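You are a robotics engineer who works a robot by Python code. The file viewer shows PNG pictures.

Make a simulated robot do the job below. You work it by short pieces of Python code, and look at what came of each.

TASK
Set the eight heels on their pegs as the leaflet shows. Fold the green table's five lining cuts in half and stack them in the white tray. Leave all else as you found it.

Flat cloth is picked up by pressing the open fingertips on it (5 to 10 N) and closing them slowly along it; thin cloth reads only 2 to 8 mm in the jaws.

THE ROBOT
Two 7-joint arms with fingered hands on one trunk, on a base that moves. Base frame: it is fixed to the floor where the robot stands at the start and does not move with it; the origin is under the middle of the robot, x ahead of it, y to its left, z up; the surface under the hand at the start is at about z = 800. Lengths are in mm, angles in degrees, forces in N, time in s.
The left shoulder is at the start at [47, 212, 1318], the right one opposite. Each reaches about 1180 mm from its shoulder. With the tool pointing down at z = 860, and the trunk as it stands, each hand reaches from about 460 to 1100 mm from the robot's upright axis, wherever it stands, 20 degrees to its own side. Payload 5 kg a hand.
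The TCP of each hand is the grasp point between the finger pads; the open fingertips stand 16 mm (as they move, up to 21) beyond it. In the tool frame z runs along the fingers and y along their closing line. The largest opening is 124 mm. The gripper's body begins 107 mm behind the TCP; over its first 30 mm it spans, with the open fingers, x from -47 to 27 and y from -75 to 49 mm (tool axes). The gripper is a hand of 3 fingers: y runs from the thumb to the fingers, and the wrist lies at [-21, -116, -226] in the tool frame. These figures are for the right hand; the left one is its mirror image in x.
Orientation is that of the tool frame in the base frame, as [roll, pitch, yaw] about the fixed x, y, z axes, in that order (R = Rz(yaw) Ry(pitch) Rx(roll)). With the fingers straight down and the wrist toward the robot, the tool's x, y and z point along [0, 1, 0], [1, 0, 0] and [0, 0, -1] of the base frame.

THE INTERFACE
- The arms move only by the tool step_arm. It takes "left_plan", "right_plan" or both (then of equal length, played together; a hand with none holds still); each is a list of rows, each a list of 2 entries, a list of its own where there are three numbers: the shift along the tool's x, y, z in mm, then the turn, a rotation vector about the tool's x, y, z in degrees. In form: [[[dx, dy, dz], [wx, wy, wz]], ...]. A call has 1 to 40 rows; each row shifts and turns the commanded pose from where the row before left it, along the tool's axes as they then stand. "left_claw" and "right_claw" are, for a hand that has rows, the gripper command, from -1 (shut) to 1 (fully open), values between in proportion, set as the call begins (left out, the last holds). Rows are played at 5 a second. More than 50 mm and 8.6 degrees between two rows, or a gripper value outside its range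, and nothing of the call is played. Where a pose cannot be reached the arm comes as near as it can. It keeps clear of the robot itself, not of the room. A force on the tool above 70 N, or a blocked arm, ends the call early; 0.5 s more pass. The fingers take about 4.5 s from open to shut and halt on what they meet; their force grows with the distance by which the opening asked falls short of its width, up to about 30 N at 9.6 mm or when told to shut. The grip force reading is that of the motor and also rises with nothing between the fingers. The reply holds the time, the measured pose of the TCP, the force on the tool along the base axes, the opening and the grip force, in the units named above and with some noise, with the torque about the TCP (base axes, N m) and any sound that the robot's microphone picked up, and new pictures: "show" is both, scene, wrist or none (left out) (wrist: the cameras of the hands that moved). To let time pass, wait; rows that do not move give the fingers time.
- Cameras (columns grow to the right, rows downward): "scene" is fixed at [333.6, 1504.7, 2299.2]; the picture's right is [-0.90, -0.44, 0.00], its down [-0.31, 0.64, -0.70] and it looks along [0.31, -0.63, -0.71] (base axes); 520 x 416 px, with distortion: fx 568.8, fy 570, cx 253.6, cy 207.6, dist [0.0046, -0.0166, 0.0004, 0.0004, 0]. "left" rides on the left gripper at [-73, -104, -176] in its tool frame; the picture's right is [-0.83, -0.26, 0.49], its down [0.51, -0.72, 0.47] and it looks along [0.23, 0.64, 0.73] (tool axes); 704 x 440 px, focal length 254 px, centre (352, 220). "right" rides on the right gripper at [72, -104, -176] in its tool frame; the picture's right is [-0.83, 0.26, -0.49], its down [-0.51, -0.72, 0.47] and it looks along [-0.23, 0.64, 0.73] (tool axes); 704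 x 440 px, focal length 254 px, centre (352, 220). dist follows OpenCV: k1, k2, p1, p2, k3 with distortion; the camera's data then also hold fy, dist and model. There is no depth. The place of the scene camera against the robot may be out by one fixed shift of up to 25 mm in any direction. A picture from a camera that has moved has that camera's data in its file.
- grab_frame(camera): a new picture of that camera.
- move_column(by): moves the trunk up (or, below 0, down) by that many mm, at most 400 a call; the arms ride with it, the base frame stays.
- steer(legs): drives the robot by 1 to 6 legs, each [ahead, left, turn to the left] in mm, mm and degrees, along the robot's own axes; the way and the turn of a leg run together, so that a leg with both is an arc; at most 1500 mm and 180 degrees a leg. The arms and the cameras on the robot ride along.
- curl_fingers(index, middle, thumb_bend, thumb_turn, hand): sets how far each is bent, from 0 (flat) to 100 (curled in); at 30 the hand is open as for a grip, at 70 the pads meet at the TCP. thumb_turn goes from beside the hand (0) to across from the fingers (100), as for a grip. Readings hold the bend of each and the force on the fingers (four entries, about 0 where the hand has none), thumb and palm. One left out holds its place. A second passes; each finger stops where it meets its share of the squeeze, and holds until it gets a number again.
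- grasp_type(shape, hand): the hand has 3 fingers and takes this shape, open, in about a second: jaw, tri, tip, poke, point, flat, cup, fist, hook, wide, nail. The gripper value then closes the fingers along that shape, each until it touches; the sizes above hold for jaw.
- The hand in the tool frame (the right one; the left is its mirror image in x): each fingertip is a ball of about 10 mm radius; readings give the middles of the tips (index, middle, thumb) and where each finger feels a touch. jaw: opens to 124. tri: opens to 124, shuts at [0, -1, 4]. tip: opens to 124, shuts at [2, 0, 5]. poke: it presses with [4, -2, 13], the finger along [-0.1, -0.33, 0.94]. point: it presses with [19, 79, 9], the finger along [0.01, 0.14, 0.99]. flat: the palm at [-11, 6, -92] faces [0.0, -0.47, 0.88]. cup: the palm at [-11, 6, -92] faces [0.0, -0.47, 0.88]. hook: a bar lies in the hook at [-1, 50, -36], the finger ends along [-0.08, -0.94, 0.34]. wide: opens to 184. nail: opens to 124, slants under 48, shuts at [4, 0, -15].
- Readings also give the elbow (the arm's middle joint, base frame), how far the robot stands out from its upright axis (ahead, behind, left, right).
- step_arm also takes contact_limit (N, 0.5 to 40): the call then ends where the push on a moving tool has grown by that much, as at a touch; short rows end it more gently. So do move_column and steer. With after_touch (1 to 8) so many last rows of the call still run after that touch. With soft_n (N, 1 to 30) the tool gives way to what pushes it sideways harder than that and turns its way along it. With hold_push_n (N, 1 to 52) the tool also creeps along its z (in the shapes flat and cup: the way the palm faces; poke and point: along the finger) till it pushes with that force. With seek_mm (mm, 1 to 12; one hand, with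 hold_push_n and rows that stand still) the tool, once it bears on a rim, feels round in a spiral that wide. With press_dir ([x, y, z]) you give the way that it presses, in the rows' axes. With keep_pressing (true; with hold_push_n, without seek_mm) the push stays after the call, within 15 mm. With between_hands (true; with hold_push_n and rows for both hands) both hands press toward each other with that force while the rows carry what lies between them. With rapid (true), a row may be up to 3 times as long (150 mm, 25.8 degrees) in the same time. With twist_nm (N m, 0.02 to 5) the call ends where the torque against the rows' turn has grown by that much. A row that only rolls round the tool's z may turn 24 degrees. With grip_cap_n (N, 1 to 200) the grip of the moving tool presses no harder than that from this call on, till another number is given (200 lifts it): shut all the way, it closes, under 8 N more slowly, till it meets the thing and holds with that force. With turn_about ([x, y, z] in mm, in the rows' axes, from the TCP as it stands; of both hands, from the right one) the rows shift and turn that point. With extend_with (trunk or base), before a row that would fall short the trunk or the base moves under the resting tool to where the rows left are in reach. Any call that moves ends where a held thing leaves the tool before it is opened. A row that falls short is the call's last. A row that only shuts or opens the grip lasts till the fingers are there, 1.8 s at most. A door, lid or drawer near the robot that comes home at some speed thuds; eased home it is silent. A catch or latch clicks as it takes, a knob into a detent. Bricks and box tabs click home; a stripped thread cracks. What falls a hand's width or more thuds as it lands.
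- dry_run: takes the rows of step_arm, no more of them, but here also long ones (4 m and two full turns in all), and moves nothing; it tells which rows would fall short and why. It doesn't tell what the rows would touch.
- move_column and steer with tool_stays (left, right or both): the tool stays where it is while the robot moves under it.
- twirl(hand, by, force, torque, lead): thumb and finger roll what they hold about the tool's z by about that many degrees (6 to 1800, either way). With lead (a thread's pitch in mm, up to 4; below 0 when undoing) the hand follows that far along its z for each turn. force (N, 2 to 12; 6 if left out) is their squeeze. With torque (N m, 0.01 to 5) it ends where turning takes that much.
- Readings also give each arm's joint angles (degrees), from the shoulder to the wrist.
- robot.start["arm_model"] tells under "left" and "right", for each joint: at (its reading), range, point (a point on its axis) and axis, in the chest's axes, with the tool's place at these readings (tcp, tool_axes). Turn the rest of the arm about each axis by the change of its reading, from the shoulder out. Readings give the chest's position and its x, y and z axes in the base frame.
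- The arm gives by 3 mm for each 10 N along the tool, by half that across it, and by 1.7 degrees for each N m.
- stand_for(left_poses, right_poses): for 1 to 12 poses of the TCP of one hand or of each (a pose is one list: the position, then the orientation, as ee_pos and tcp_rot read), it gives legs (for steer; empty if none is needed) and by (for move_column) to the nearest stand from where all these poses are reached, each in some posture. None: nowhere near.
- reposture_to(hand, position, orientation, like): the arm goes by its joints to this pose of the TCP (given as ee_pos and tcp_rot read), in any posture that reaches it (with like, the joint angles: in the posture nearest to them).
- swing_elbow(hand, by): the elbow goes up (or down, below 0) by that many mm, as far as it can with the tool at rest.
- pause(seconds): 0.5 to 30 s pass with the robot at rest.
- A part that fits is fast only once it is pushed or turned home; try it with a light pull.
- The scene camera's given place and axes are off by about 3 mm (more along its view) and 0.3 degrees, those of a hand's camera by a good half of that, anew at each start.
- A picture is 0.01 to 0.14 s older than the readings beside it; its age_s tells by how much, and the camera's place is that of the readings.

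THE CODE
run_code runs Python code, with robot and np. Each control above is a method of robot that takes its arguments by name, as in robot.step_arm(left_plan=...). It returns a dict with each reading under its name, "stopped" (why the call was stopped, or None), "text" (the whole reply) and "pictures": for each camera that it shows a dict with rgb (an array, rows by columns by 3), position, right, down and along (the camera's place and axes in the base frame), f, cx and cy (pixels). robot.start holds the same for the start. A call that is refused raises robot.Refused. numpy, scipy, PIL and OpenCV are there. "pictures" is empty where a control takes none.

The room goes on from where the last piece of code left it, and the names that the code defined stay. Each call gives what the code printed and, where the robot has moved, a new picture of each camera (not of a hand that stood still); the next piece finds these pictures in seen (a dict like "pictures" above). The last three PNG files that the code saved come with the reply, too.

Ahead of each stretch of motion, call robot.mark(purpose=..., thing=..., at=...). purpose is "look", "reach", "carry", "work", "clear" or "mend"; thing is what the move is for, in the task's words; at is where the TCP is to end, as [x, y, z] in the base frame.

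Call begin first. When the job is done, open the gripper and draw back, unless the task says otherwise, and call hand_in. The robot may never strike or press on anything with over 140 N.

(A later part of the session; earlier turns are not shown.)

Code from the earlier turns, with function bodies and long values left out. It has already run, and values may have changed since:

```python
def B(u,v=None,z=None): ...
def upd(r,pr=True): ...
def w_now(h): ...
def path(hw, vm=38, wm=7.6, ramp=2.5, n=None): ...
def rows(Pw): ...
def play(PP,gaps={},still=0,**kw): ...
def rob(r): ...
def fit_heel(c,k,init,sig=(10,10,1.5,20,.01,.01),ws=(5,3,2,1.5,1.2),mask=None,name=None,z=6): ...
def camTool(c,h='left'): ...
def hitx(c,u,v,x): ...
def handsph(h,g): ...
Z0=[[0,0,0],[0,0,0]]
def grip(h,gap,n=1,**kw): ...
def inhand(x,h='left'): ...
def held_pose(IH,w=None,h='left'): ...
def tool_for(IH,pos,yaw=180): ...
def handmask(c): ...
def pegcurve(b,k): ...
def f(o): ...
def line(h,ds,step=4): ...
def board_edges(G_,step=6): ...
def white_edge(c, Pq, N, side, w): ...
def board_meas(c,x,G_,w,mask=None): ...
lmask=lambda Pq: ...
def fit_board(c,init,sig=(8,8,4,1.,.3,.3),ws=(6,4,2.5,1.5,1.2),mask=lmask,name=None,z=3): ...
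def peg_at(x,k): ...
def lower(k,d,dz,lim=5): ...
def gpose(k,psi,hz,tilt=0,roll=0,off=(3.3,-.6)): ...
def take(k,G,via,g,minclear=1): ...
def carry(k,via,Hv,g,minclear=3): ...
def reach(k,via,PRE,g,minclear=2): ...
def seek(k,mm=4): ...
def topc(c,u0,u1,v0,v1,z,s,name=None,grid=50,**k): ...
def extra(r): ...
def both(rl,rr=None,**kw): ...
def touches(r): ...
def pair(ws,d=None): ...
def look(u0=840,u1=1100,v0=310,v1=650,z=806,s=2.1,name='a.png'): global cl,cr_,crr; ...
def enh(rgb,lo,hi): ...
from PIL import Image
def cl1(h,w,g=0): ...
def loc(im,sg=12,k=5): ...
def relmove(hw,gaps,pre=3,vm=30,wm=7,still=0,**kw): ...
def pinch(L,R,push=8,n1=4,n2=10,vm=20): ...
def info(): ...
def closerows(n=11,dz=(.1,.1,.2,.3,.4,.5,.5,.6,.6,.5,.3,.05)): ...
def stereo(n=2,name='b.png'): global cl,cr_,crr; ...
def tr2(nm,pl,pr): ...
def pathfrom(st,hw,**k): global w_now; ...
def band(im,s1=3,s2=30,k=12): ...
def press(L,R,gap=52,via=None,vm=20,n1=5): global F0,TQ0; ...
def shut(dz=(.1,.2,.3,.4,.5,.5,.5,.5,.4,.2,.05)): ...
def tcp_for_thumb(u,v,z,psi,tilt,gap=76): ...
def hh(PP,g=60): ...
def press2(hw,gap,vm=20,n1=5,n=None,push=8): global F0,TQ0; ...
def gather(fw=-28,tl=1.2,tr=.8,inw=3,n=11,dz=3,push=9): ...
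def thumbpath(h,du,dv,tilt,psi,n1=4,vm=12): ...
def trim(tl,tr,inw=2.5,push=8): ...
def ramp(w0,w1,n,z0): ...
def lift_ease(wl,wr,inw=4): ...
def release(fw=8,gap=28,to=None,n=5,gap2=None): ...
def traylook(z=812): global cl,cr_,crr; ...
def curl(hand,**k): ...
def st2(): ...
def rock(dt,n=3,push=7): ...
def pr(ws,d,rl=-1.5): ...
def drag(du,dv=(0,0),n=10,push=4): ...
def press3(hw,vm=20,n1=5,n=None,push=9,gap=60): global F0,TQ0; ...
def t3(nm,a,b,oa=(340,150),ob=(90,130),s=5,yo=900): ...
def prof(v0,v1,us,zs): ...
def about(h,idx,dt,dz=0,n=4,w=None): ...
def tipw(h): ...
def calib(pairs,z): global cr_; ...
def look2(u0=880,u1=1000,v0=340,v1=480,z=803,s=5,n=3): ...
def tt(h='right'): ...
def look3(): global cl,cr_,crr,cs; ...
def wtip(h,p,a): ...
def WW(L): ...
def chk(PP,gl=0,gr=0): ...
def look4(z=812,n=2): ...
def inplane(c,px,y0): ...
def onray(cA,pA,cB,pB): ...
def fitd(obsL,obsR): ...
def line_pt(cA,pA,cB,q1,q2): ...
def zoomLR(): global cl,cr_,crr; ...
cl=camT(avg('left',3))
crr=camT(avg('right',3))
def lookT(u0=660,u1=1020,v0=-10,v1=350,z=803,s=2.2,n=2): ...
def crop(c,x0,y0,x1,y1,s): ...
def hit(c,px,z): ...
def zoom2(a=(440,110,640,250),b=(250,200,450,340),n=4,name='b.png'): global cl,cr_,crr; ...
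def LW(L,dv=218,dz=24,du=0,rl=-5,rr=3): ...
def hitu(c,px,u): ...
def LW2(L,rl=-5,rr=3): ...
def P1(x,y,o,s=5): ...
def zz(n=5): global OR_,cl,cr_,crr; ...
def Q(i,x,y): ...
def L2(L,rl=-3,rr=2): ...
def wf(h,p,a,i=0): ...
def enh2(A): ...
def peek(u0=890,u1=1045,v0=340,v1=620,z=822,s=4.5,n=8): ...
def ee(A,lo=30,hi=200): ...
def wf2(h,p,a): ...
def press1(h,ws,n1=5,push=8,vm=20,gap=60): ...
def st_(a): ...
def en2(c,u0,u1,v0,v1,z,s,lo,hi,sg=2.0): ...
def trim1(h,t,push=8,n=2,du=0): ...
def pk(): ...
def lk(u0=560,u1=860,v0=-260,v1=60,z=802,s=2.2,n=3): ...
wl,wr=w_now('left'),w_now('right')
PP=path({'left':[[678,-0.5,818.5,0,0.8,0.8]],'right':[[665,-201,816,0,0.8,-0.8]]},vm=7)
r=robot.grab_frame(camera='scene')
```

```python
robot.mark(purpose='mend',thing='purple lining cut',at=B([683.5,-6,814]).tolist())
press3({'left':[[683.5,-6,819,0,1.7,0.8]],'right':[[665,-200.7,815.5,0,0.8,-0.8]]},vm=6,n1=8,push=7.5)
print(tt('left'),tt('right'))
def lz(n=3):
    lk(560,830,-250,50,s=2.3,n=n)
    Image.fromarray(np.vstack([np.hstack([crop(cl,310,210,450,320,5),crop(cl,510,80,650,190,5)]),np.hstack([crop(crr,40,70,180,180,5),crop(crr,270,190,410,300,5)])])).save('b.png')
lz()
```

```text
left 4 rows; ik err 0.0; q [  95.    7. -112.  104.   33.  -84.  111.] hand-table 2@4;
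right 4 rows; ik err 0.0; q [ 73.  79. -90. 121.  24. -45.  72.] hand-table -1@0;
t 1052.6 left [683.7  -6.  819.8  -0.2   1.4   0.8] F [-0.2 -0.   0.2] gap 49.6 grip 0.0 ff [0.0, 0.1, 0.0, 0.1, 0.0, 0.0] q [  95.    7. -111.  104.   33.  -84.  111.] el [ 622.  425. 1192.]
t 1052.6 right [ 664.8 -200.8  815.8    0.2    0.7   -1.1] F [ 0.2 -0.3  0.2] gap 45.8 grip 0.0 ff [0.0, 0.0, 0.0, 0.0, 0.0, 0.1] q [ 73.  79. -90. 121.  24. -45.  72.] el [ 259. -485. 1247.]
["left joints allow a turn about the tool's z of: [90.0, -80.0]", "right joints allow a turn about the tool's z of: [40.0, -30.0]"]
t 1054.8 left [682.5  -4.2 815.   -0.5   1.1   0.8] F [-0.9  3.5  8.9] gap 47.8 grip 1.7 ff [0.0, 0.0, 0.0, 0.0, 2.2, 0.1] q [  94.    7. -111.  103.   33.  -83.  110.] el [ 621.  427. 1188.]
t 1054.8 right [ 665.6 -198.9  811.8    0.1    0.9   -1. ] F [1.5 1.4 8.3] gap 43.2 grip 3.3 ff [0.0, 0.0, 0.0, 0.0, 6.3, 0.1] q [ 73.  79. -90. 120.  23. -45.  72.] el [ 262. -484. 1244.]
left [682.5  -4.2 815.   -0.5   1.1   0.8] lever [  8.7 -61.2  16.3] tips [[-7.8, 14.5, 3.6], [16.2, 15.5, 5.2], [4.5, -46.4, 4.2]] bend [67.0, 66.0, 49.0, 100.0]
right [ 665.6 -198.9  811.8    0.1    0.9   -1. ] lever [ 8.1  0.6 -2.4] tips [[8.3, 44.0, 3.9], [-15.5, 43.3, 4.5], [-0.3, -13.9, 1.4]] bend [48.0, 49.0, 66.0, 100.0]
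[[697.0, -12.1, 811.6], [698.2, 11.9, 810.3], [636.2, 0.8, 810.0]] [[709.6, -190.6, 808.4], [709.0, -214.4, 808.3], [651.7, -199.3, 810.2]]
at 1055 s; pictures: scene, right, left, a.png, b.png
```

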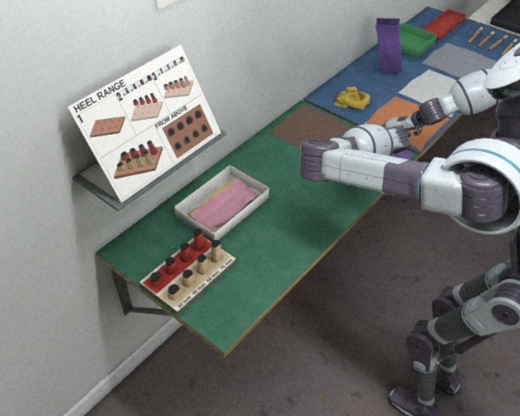

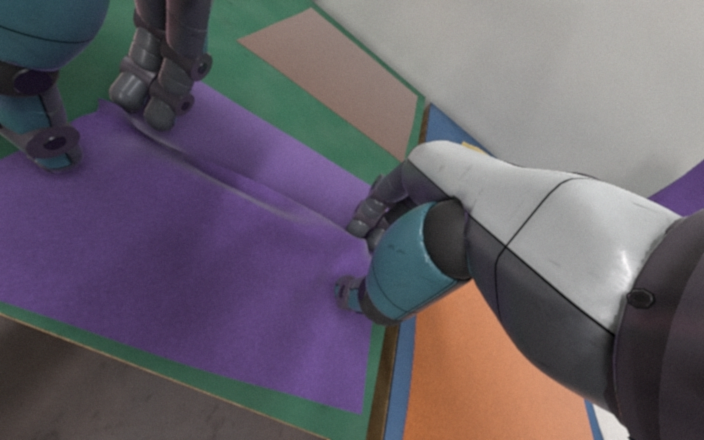

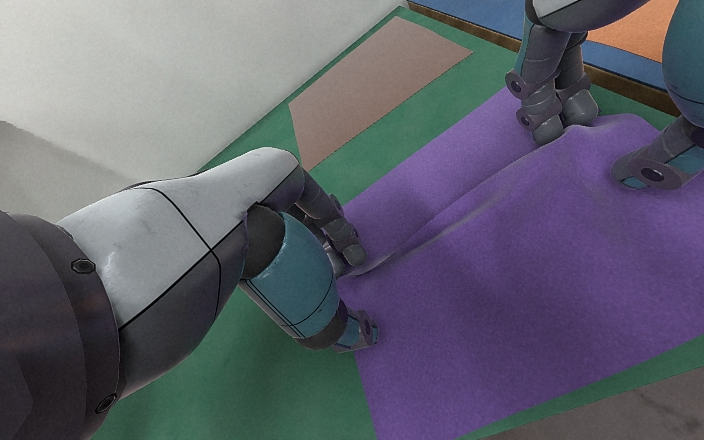

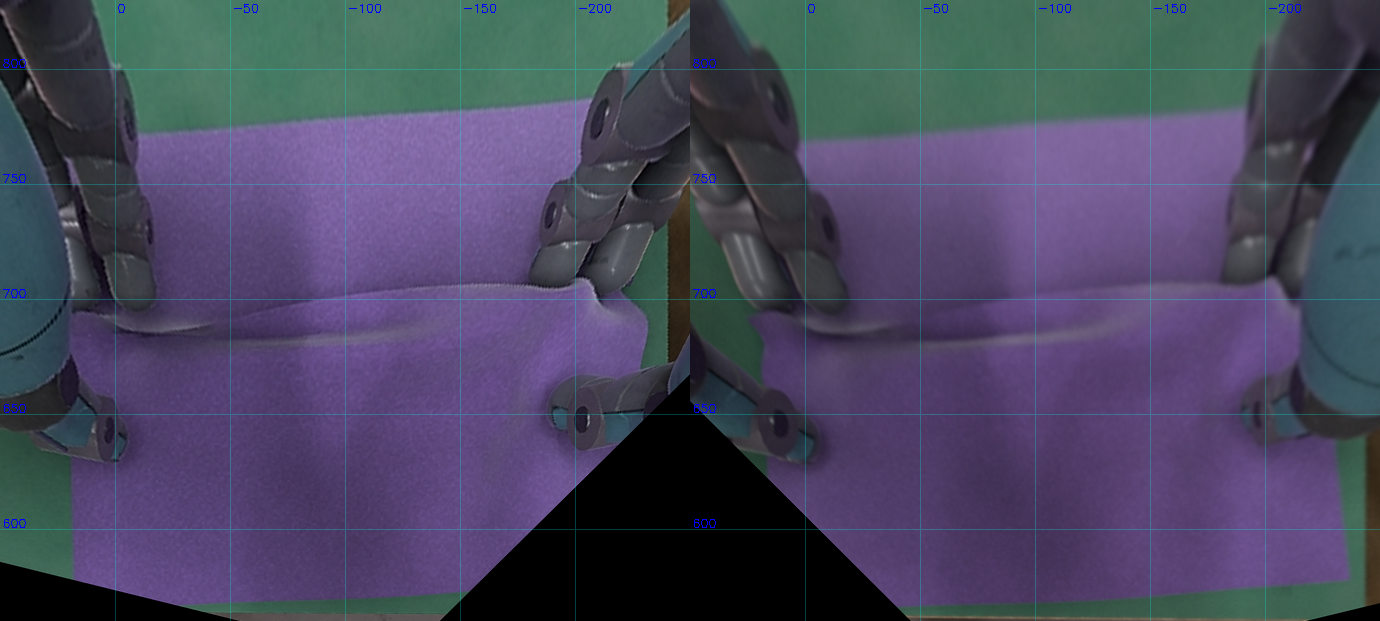

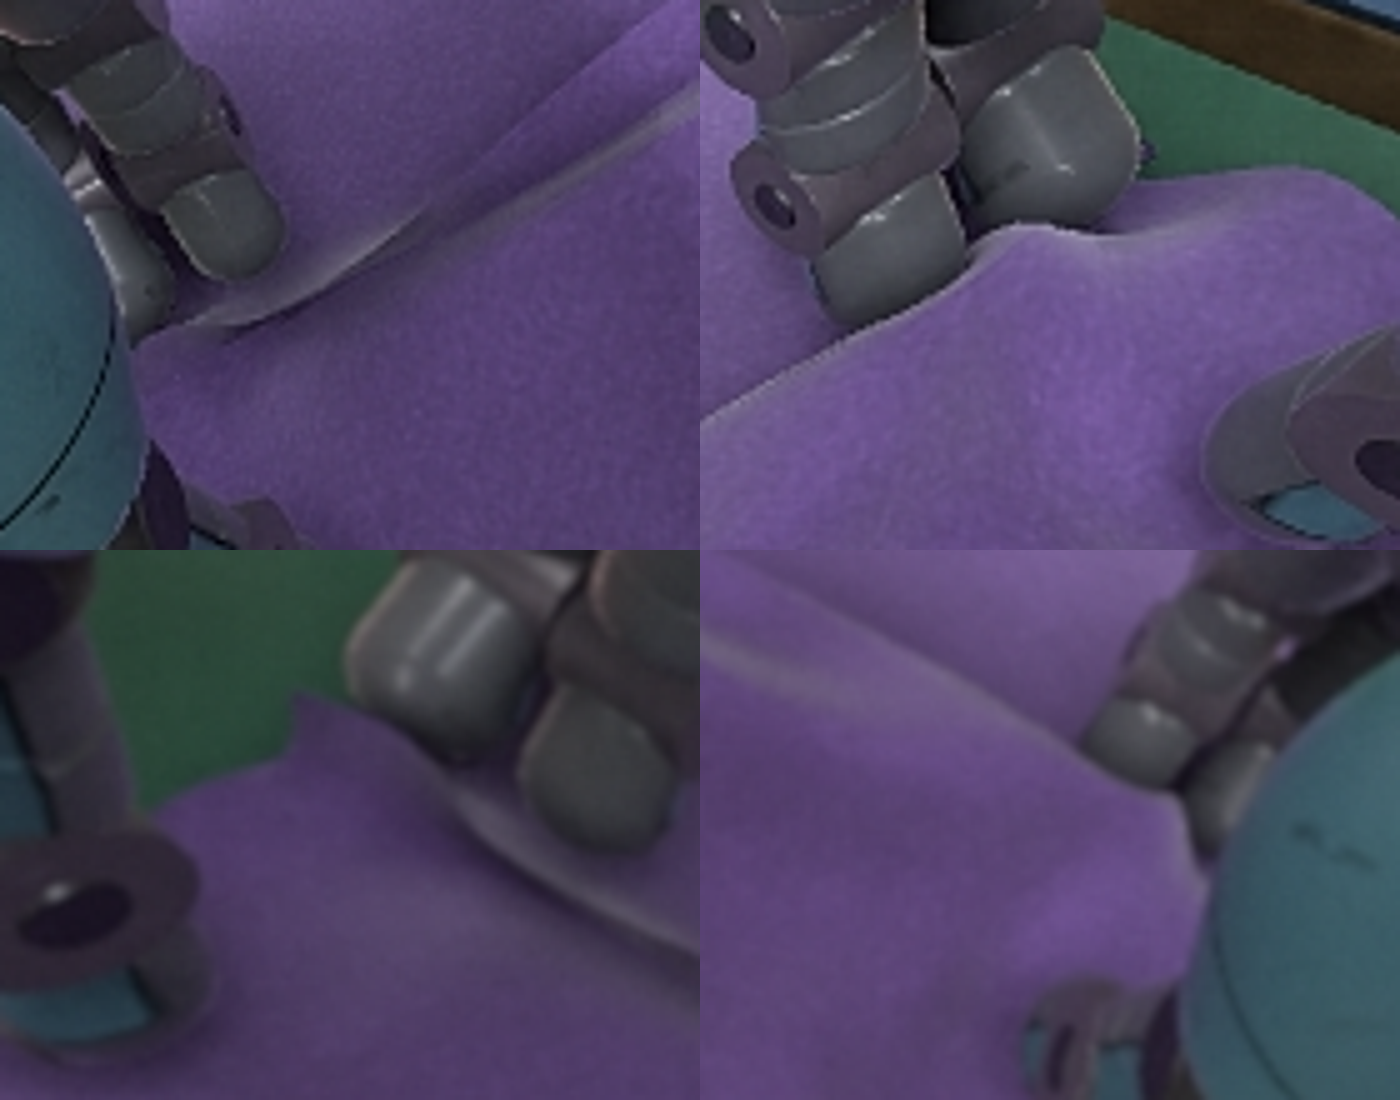

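```python
robot.mark(purpose='work',thing='purple lining cut',at=B([683.5,-6,814]).tolist())
curl('left',thumb_bend=60);curl('right',index=58,middle=59)
st2();print(tt('left'),tt('right'))
lz()
```

```text
left [681.5  -6.3 815.   -0.3   1.2   0.7] lever [  7.7 -51.1   5.7] tips [[-7.8, 14.5, 3.6], [16.2, 15.5, 5.2], [2.8, -32.4, 3.8]] bend [67.0, 66.0, 57.0, 100.0]
right [ 665.3 -200.5  811.     0.2    1.    -1. ] lever [  5.6  25.2 -12. ] tips [[8.8, 28.9, 5.5], [-16.3, 27.0, 4.8], [2.8, -7.8, 0.0]] bend [58.0, 59.0, 78.0, 100.0]
[[696.0, -14.2, 811.6], [697.2, 9.9, 810.3], [649.2, -3.3, 810.6]] [[694.2, -191.6, 805.9], [692.4, -216.7, 807.0], [657.4, -197.7, 810.8]]
at 1057 s; pictures: scene, right, left, a.png, b.png
```

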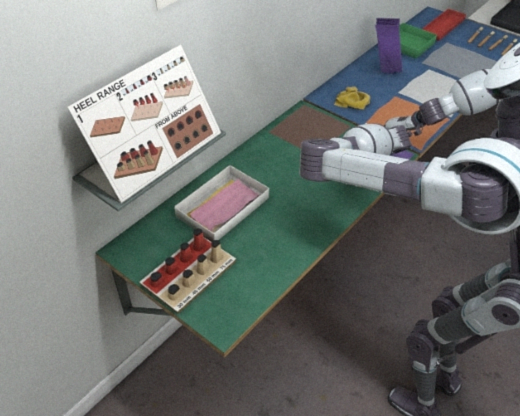

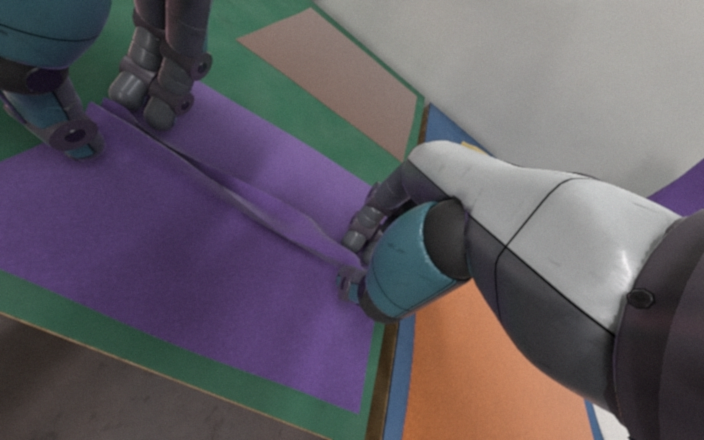

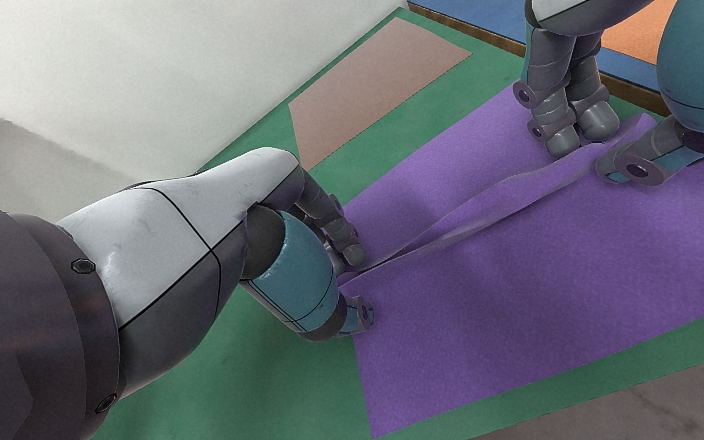

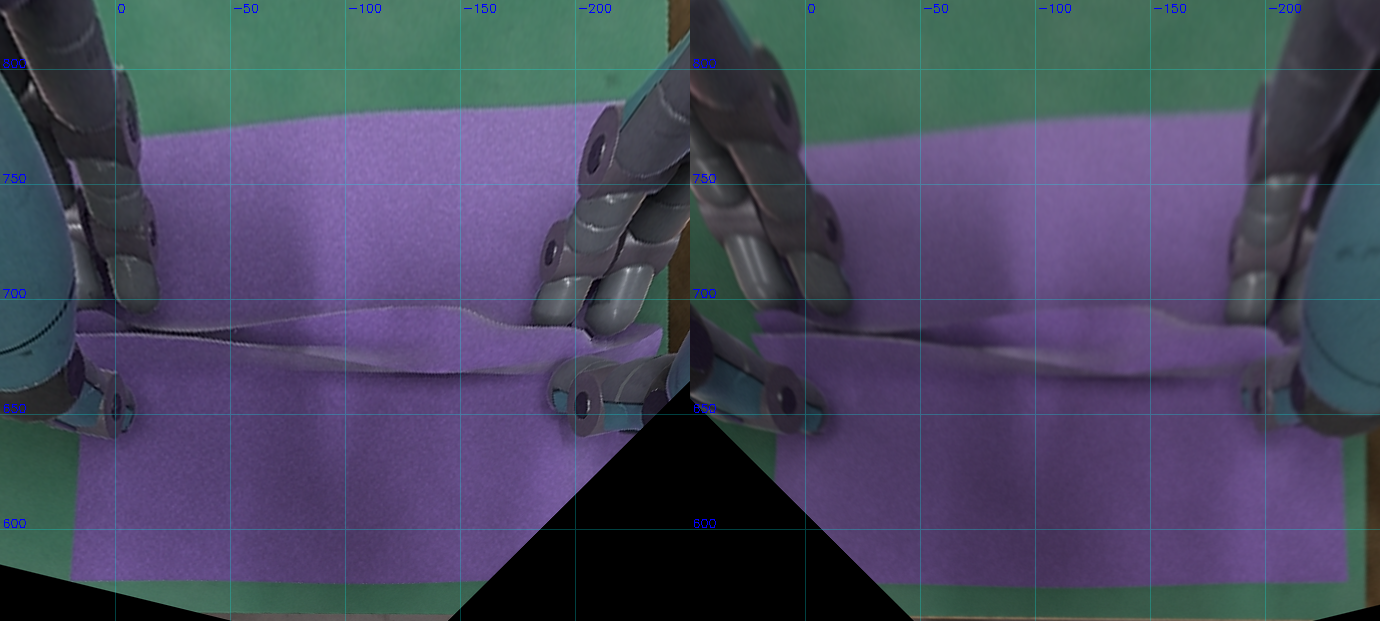

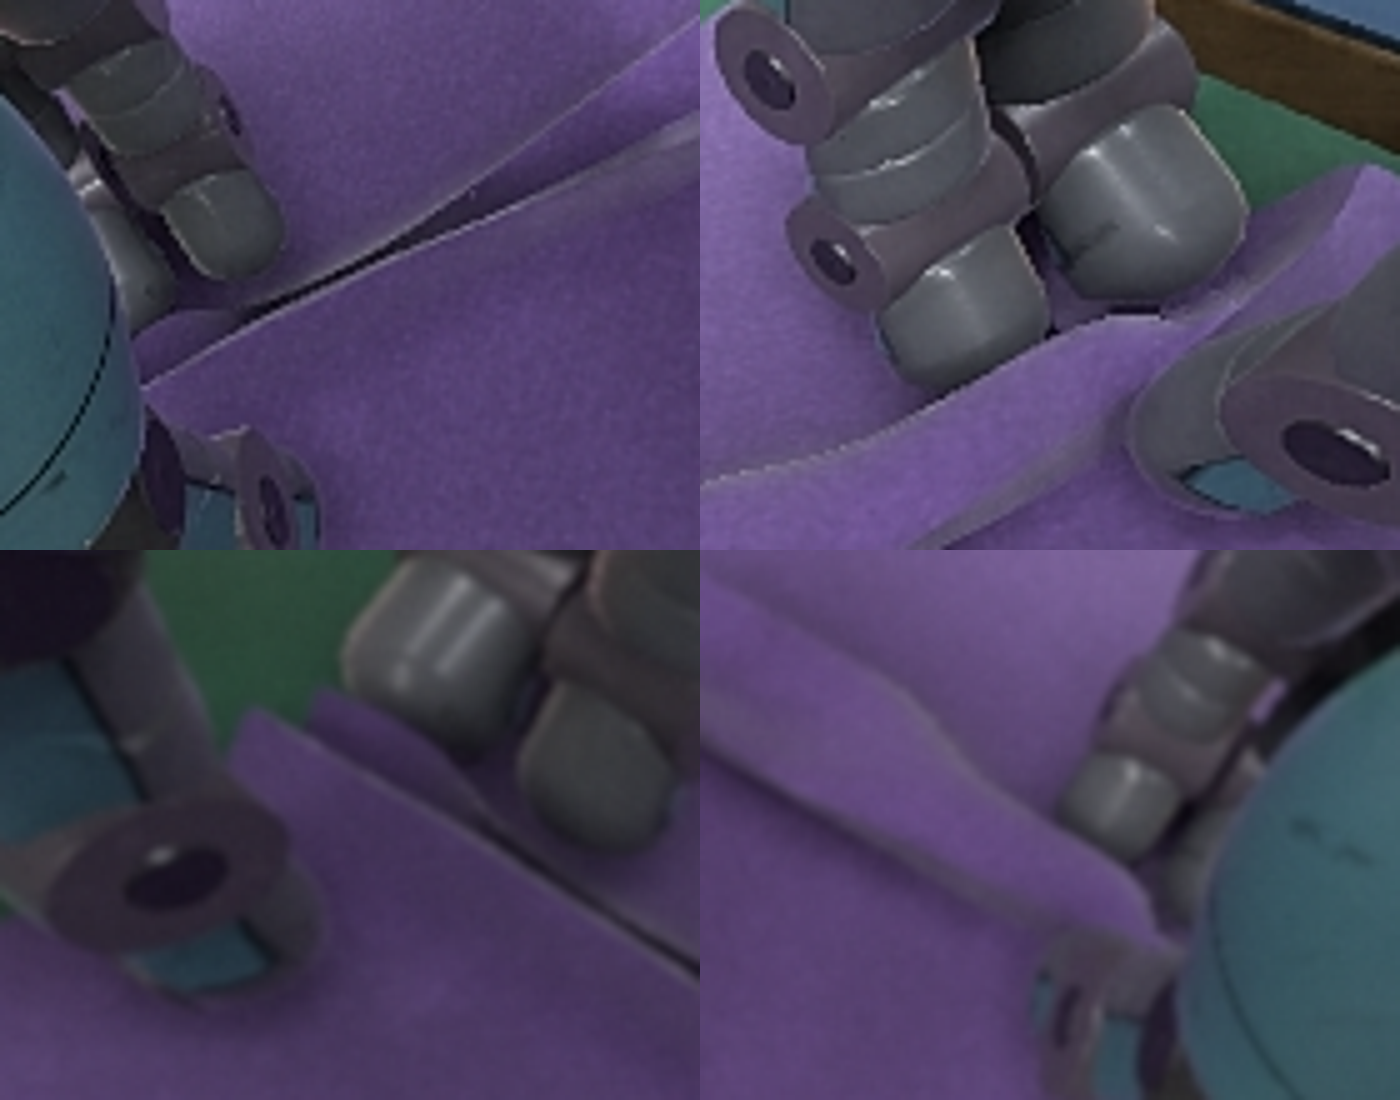

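```python
curl('left',thumb_bend=68);curl('right',index=66,middle=67)
st2();print(tt('left'),tt('right'))
lz()
```

```text
left [681.   -7.1 816.3  -0.2   1.1   0.6] lever [ 11.2 -45.3   4. ] tips [[-7.8, 14.5, 3.6], [16.2, 15.5, 5.2], [2.6, -29.4, 5.0]] bend [67.0, 66.0, 67.0, 100.0]
right [ 667.3 -201.4  813.5   -0.1    1.6   -0.9] lever [ 9.5 43.4  4.6] tips [[10.7, 28.0, 8.2], [-16.2, 15.4, 4.9], [1.4, -5.7, -0.4]] bend [56.0, 67.0, 77.0, 100.0]
[[695.5, -14.9, 812.9], [696.6, 9.1, 811.6], [651.7, -4.3, 810.8]] [[695.6, -190.8, 805.9], [682.8, -217.7, 809.3], [661.6, -200.0, 813.7]]
at 1060 s; pictures: scene, left, a.png, b.png
```

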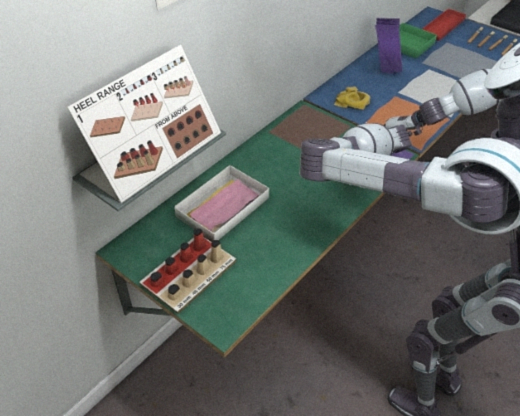

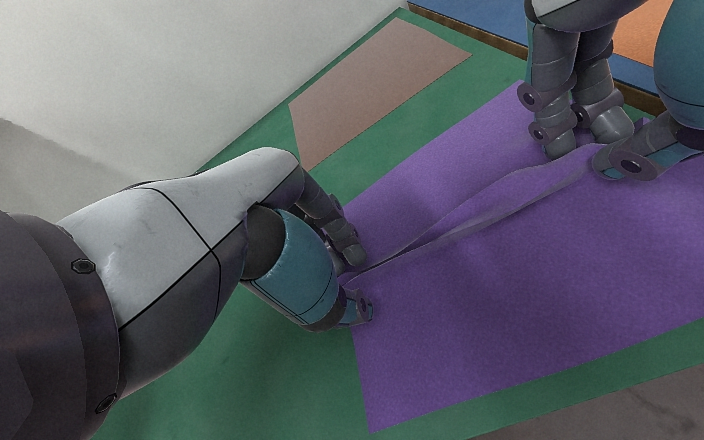

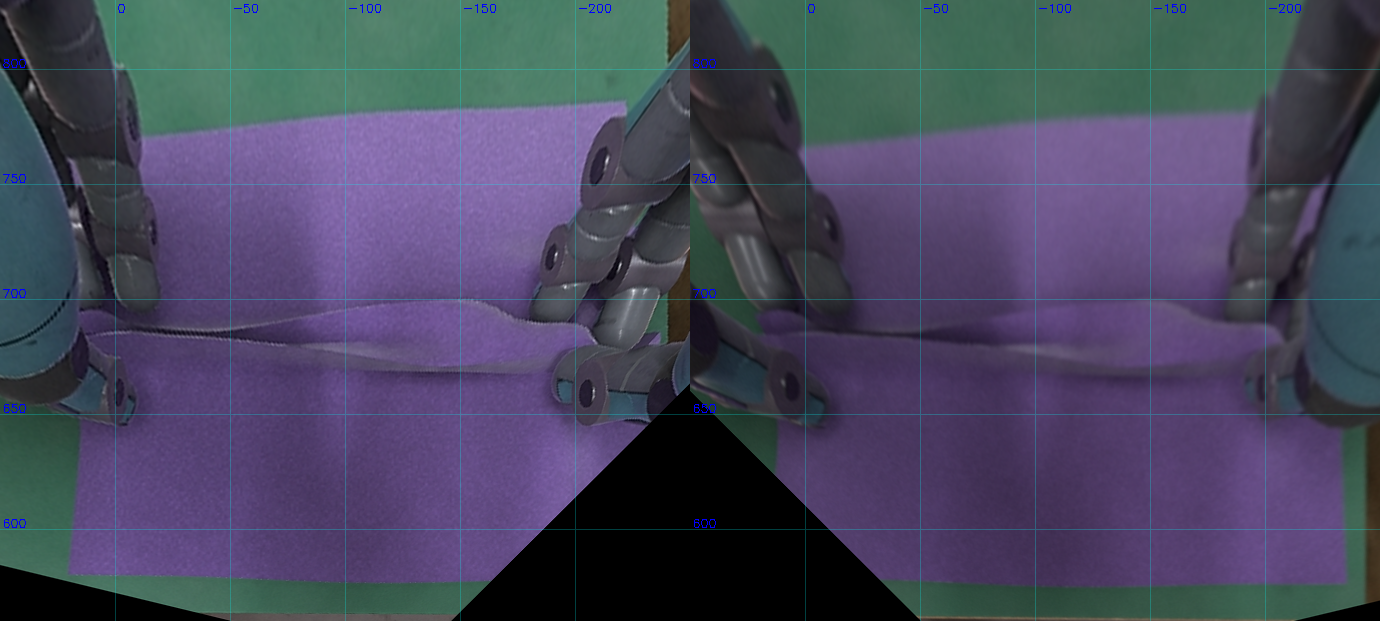

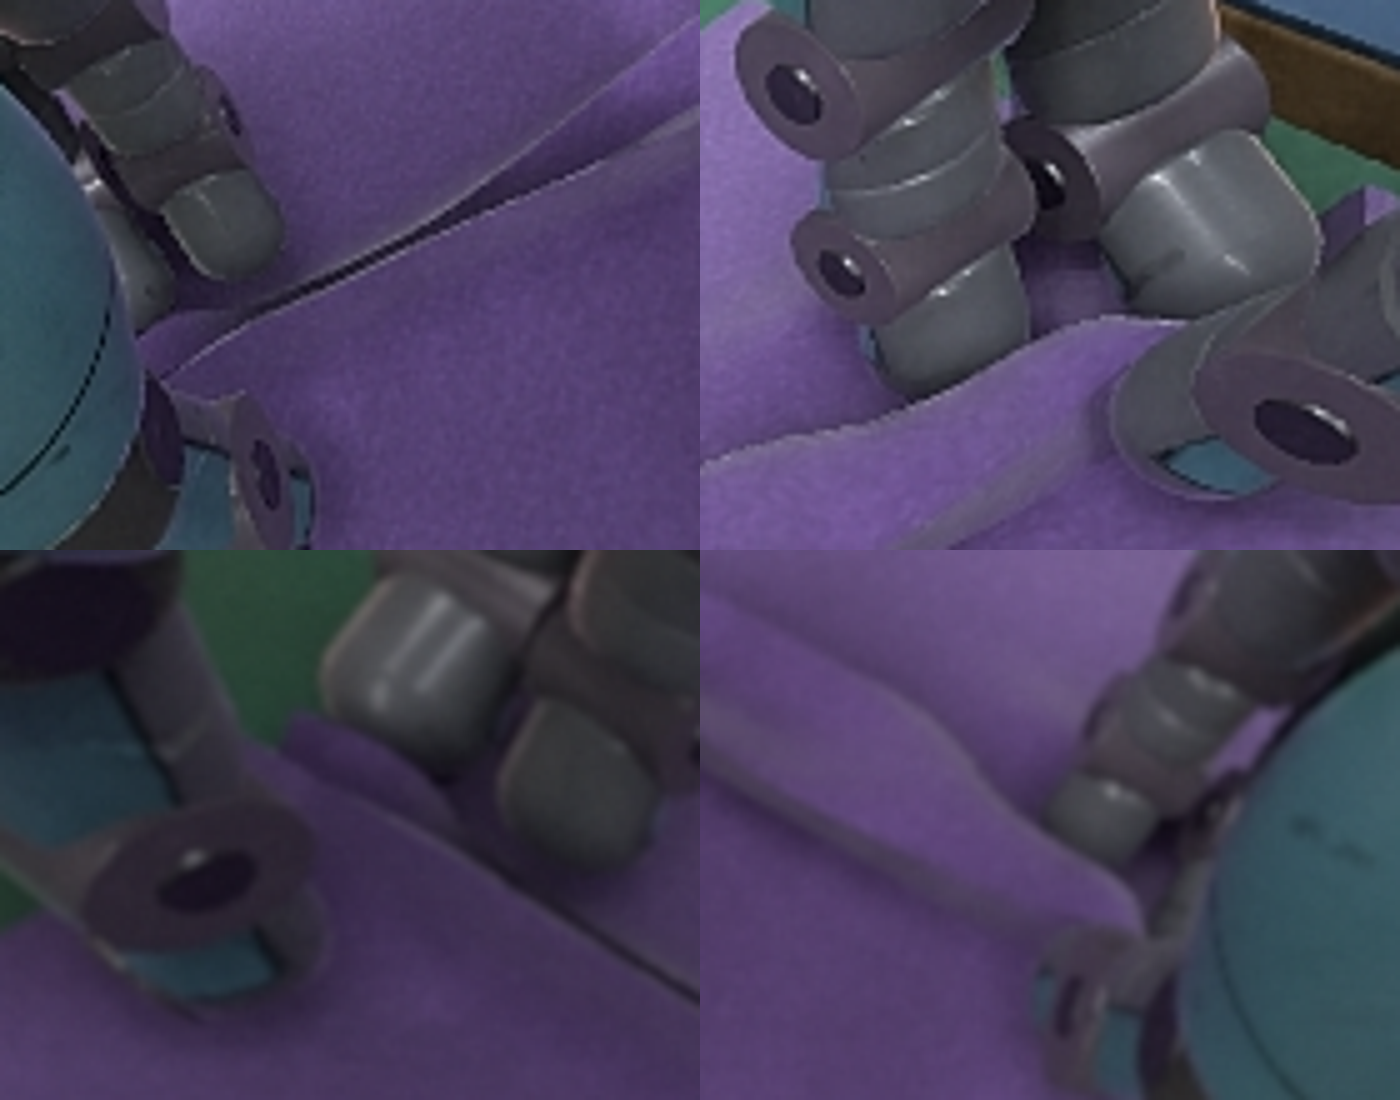

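```python
both(rows(about('left',[2],-0.9,0.5,2))+[Z0]*4,[Z0]*6,left_claw=-1,right_claw=-1,grip_cap_n=22);st2();print(tt('left'),tt('right'))
lz()
```

```text
t 1061.5 left [682.7  -5.5 814.2  -0.3   0.8   0.5] F [-3.1  1.5  6.4] gap 0.0 grip 21.6 ff [0.1, 0.0, 0.0, 0.0, 6.2, 0.1] q [  94.    7. -111.  103.   33.  -83.  110.] el [ 621.  427. 1187.]
t 1061.5 right [ 666.4 -199.3  812.8    0.2    1.    -0.9] F [2.2 1.1 9. ] gap 0.0 grip 22.4 ff [0.0, 0.1, 0.0, 0.1, 0.0, 0.1] q [ 73.  79. -90. 120.  23. -44.  72.] el [ 261. -484. 1244.]
left [682.7  -5.5 814.2  -0.3   0.8   0.5] lever [  6.2 -32.5   3.3] tips [[-8.9, 2.5, 5.1], [15.0, -1.0, 2.8], [2.1, -16.0, 3.8]] bend [71.0, 72.0, 67.0, 100.0]
right [ 666.4 -199.3  812.8    0.2    1.    -0.9] lever [8.8 7.7 2. ] tips [[8.7, 10.5, 5.9], [-14.8, 3.2, 3.9], [0.3, -10.0, 4.0]] bend [68.0, 71.0, 70.0, 100.0]
[[685.2, -14.4, 809.1], [681.8, 9.5, 811.5], [666.8, -3.3, 810.2]] [[677.0, -190.7, 806.9], [669.7, -214.2, 809.2], [656.5, -199.1, 808.6]]
at 1062 s; pictures: scene, right, left, a.png, b.png
```

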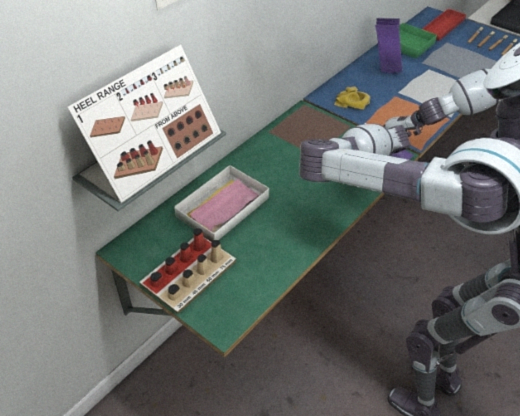

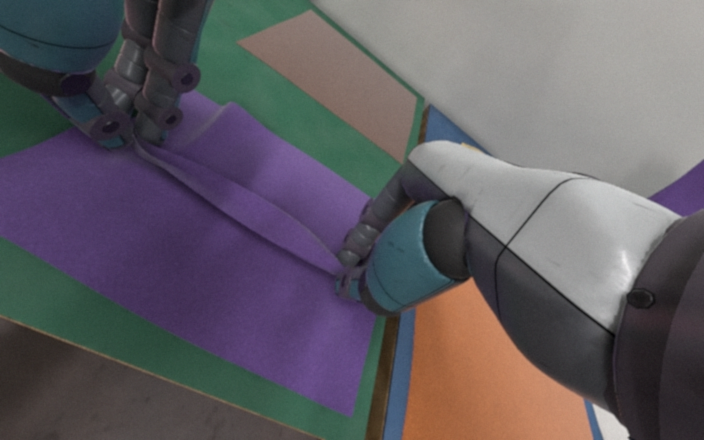

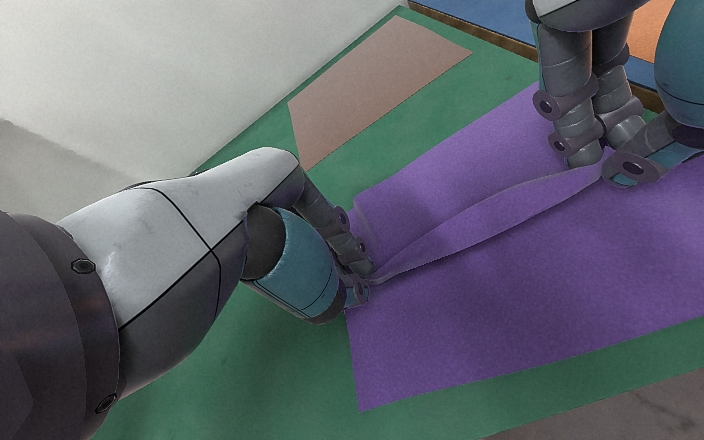

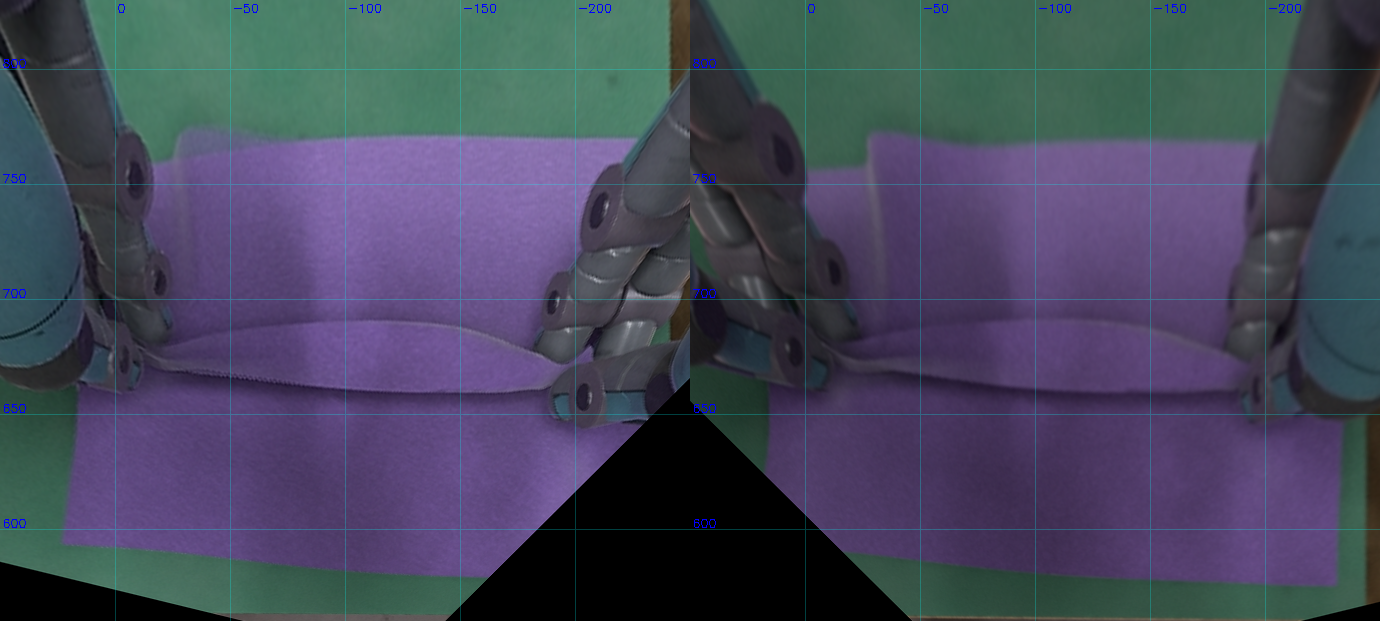

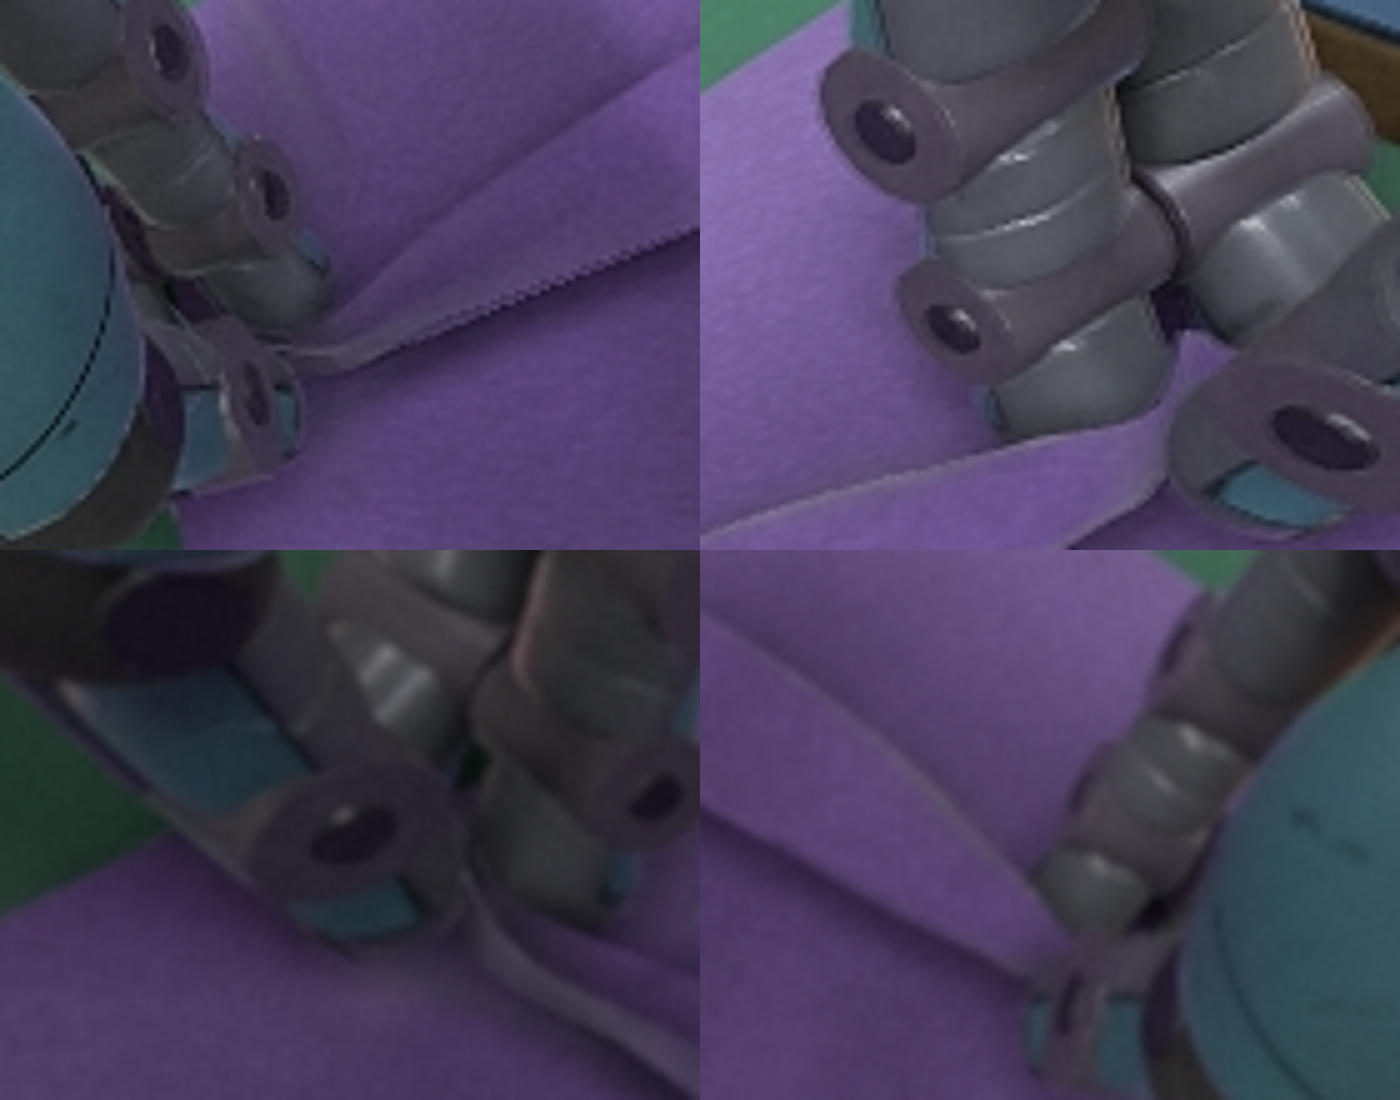

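```python
robot.mark(purpose='carry',thing='purple lining cut',at=B([684,-6,860]).tolist())
wl,wr=w_now('left'),w_now('right')
PP=path({'left':[[682.7,-6,822,0,0.6,0.3],[685,-6,860,0,0,-0.6]],'right':[[667,-198.5,820.5,0,0.8,-0.5],[677,-198,858,0,0,0.6]]},vm=9)
play(PP);print(tt('left'),tt('right'))
lk(560,830,-250,50,s=2.3)
```

```text
t 1064.1 left [686.7  -6.1 857.1   0.3   0.1  -0.2] F [ 0.3 -0.4 -0.1] gap 0.0 grip 21.8 ff [0.0, 0.0, 0.1, 0.0, 0.0, 0.1] q [  97.    8. -108.  106.   36.  -85.  109.] el [ 626.  436. 1209.]
t 1064.1 right [ 675.8 -199.4  852.6   -0.2    0.1    0.4] F [ 0.2 -0.1 -0.1] gap 0.0 grip 22.0 ff [0.1, 0.0, 0.0, 0.0, 0.0, 0.0] q [ 76.  80. -88. 122.  32. -46.  67.] el [ 254. -487. 1258.]
["left joints allow a turn about the tool's z of: [90.0, -80.0]", "right joints allow a turn about the tool's z of: [50.0, -30.0]"]
[[687.2, -18.7, 852.5], [686.9, 8.6, 854.0], [672.1, -4.8, 853.7]] [[682.0, -187.4, 847.1], [679.0, -214.2, 848.6], [667.4, -198.6, 849.1]]
at 1065 s; pictures: scene, right, left, b.png, a.png
```

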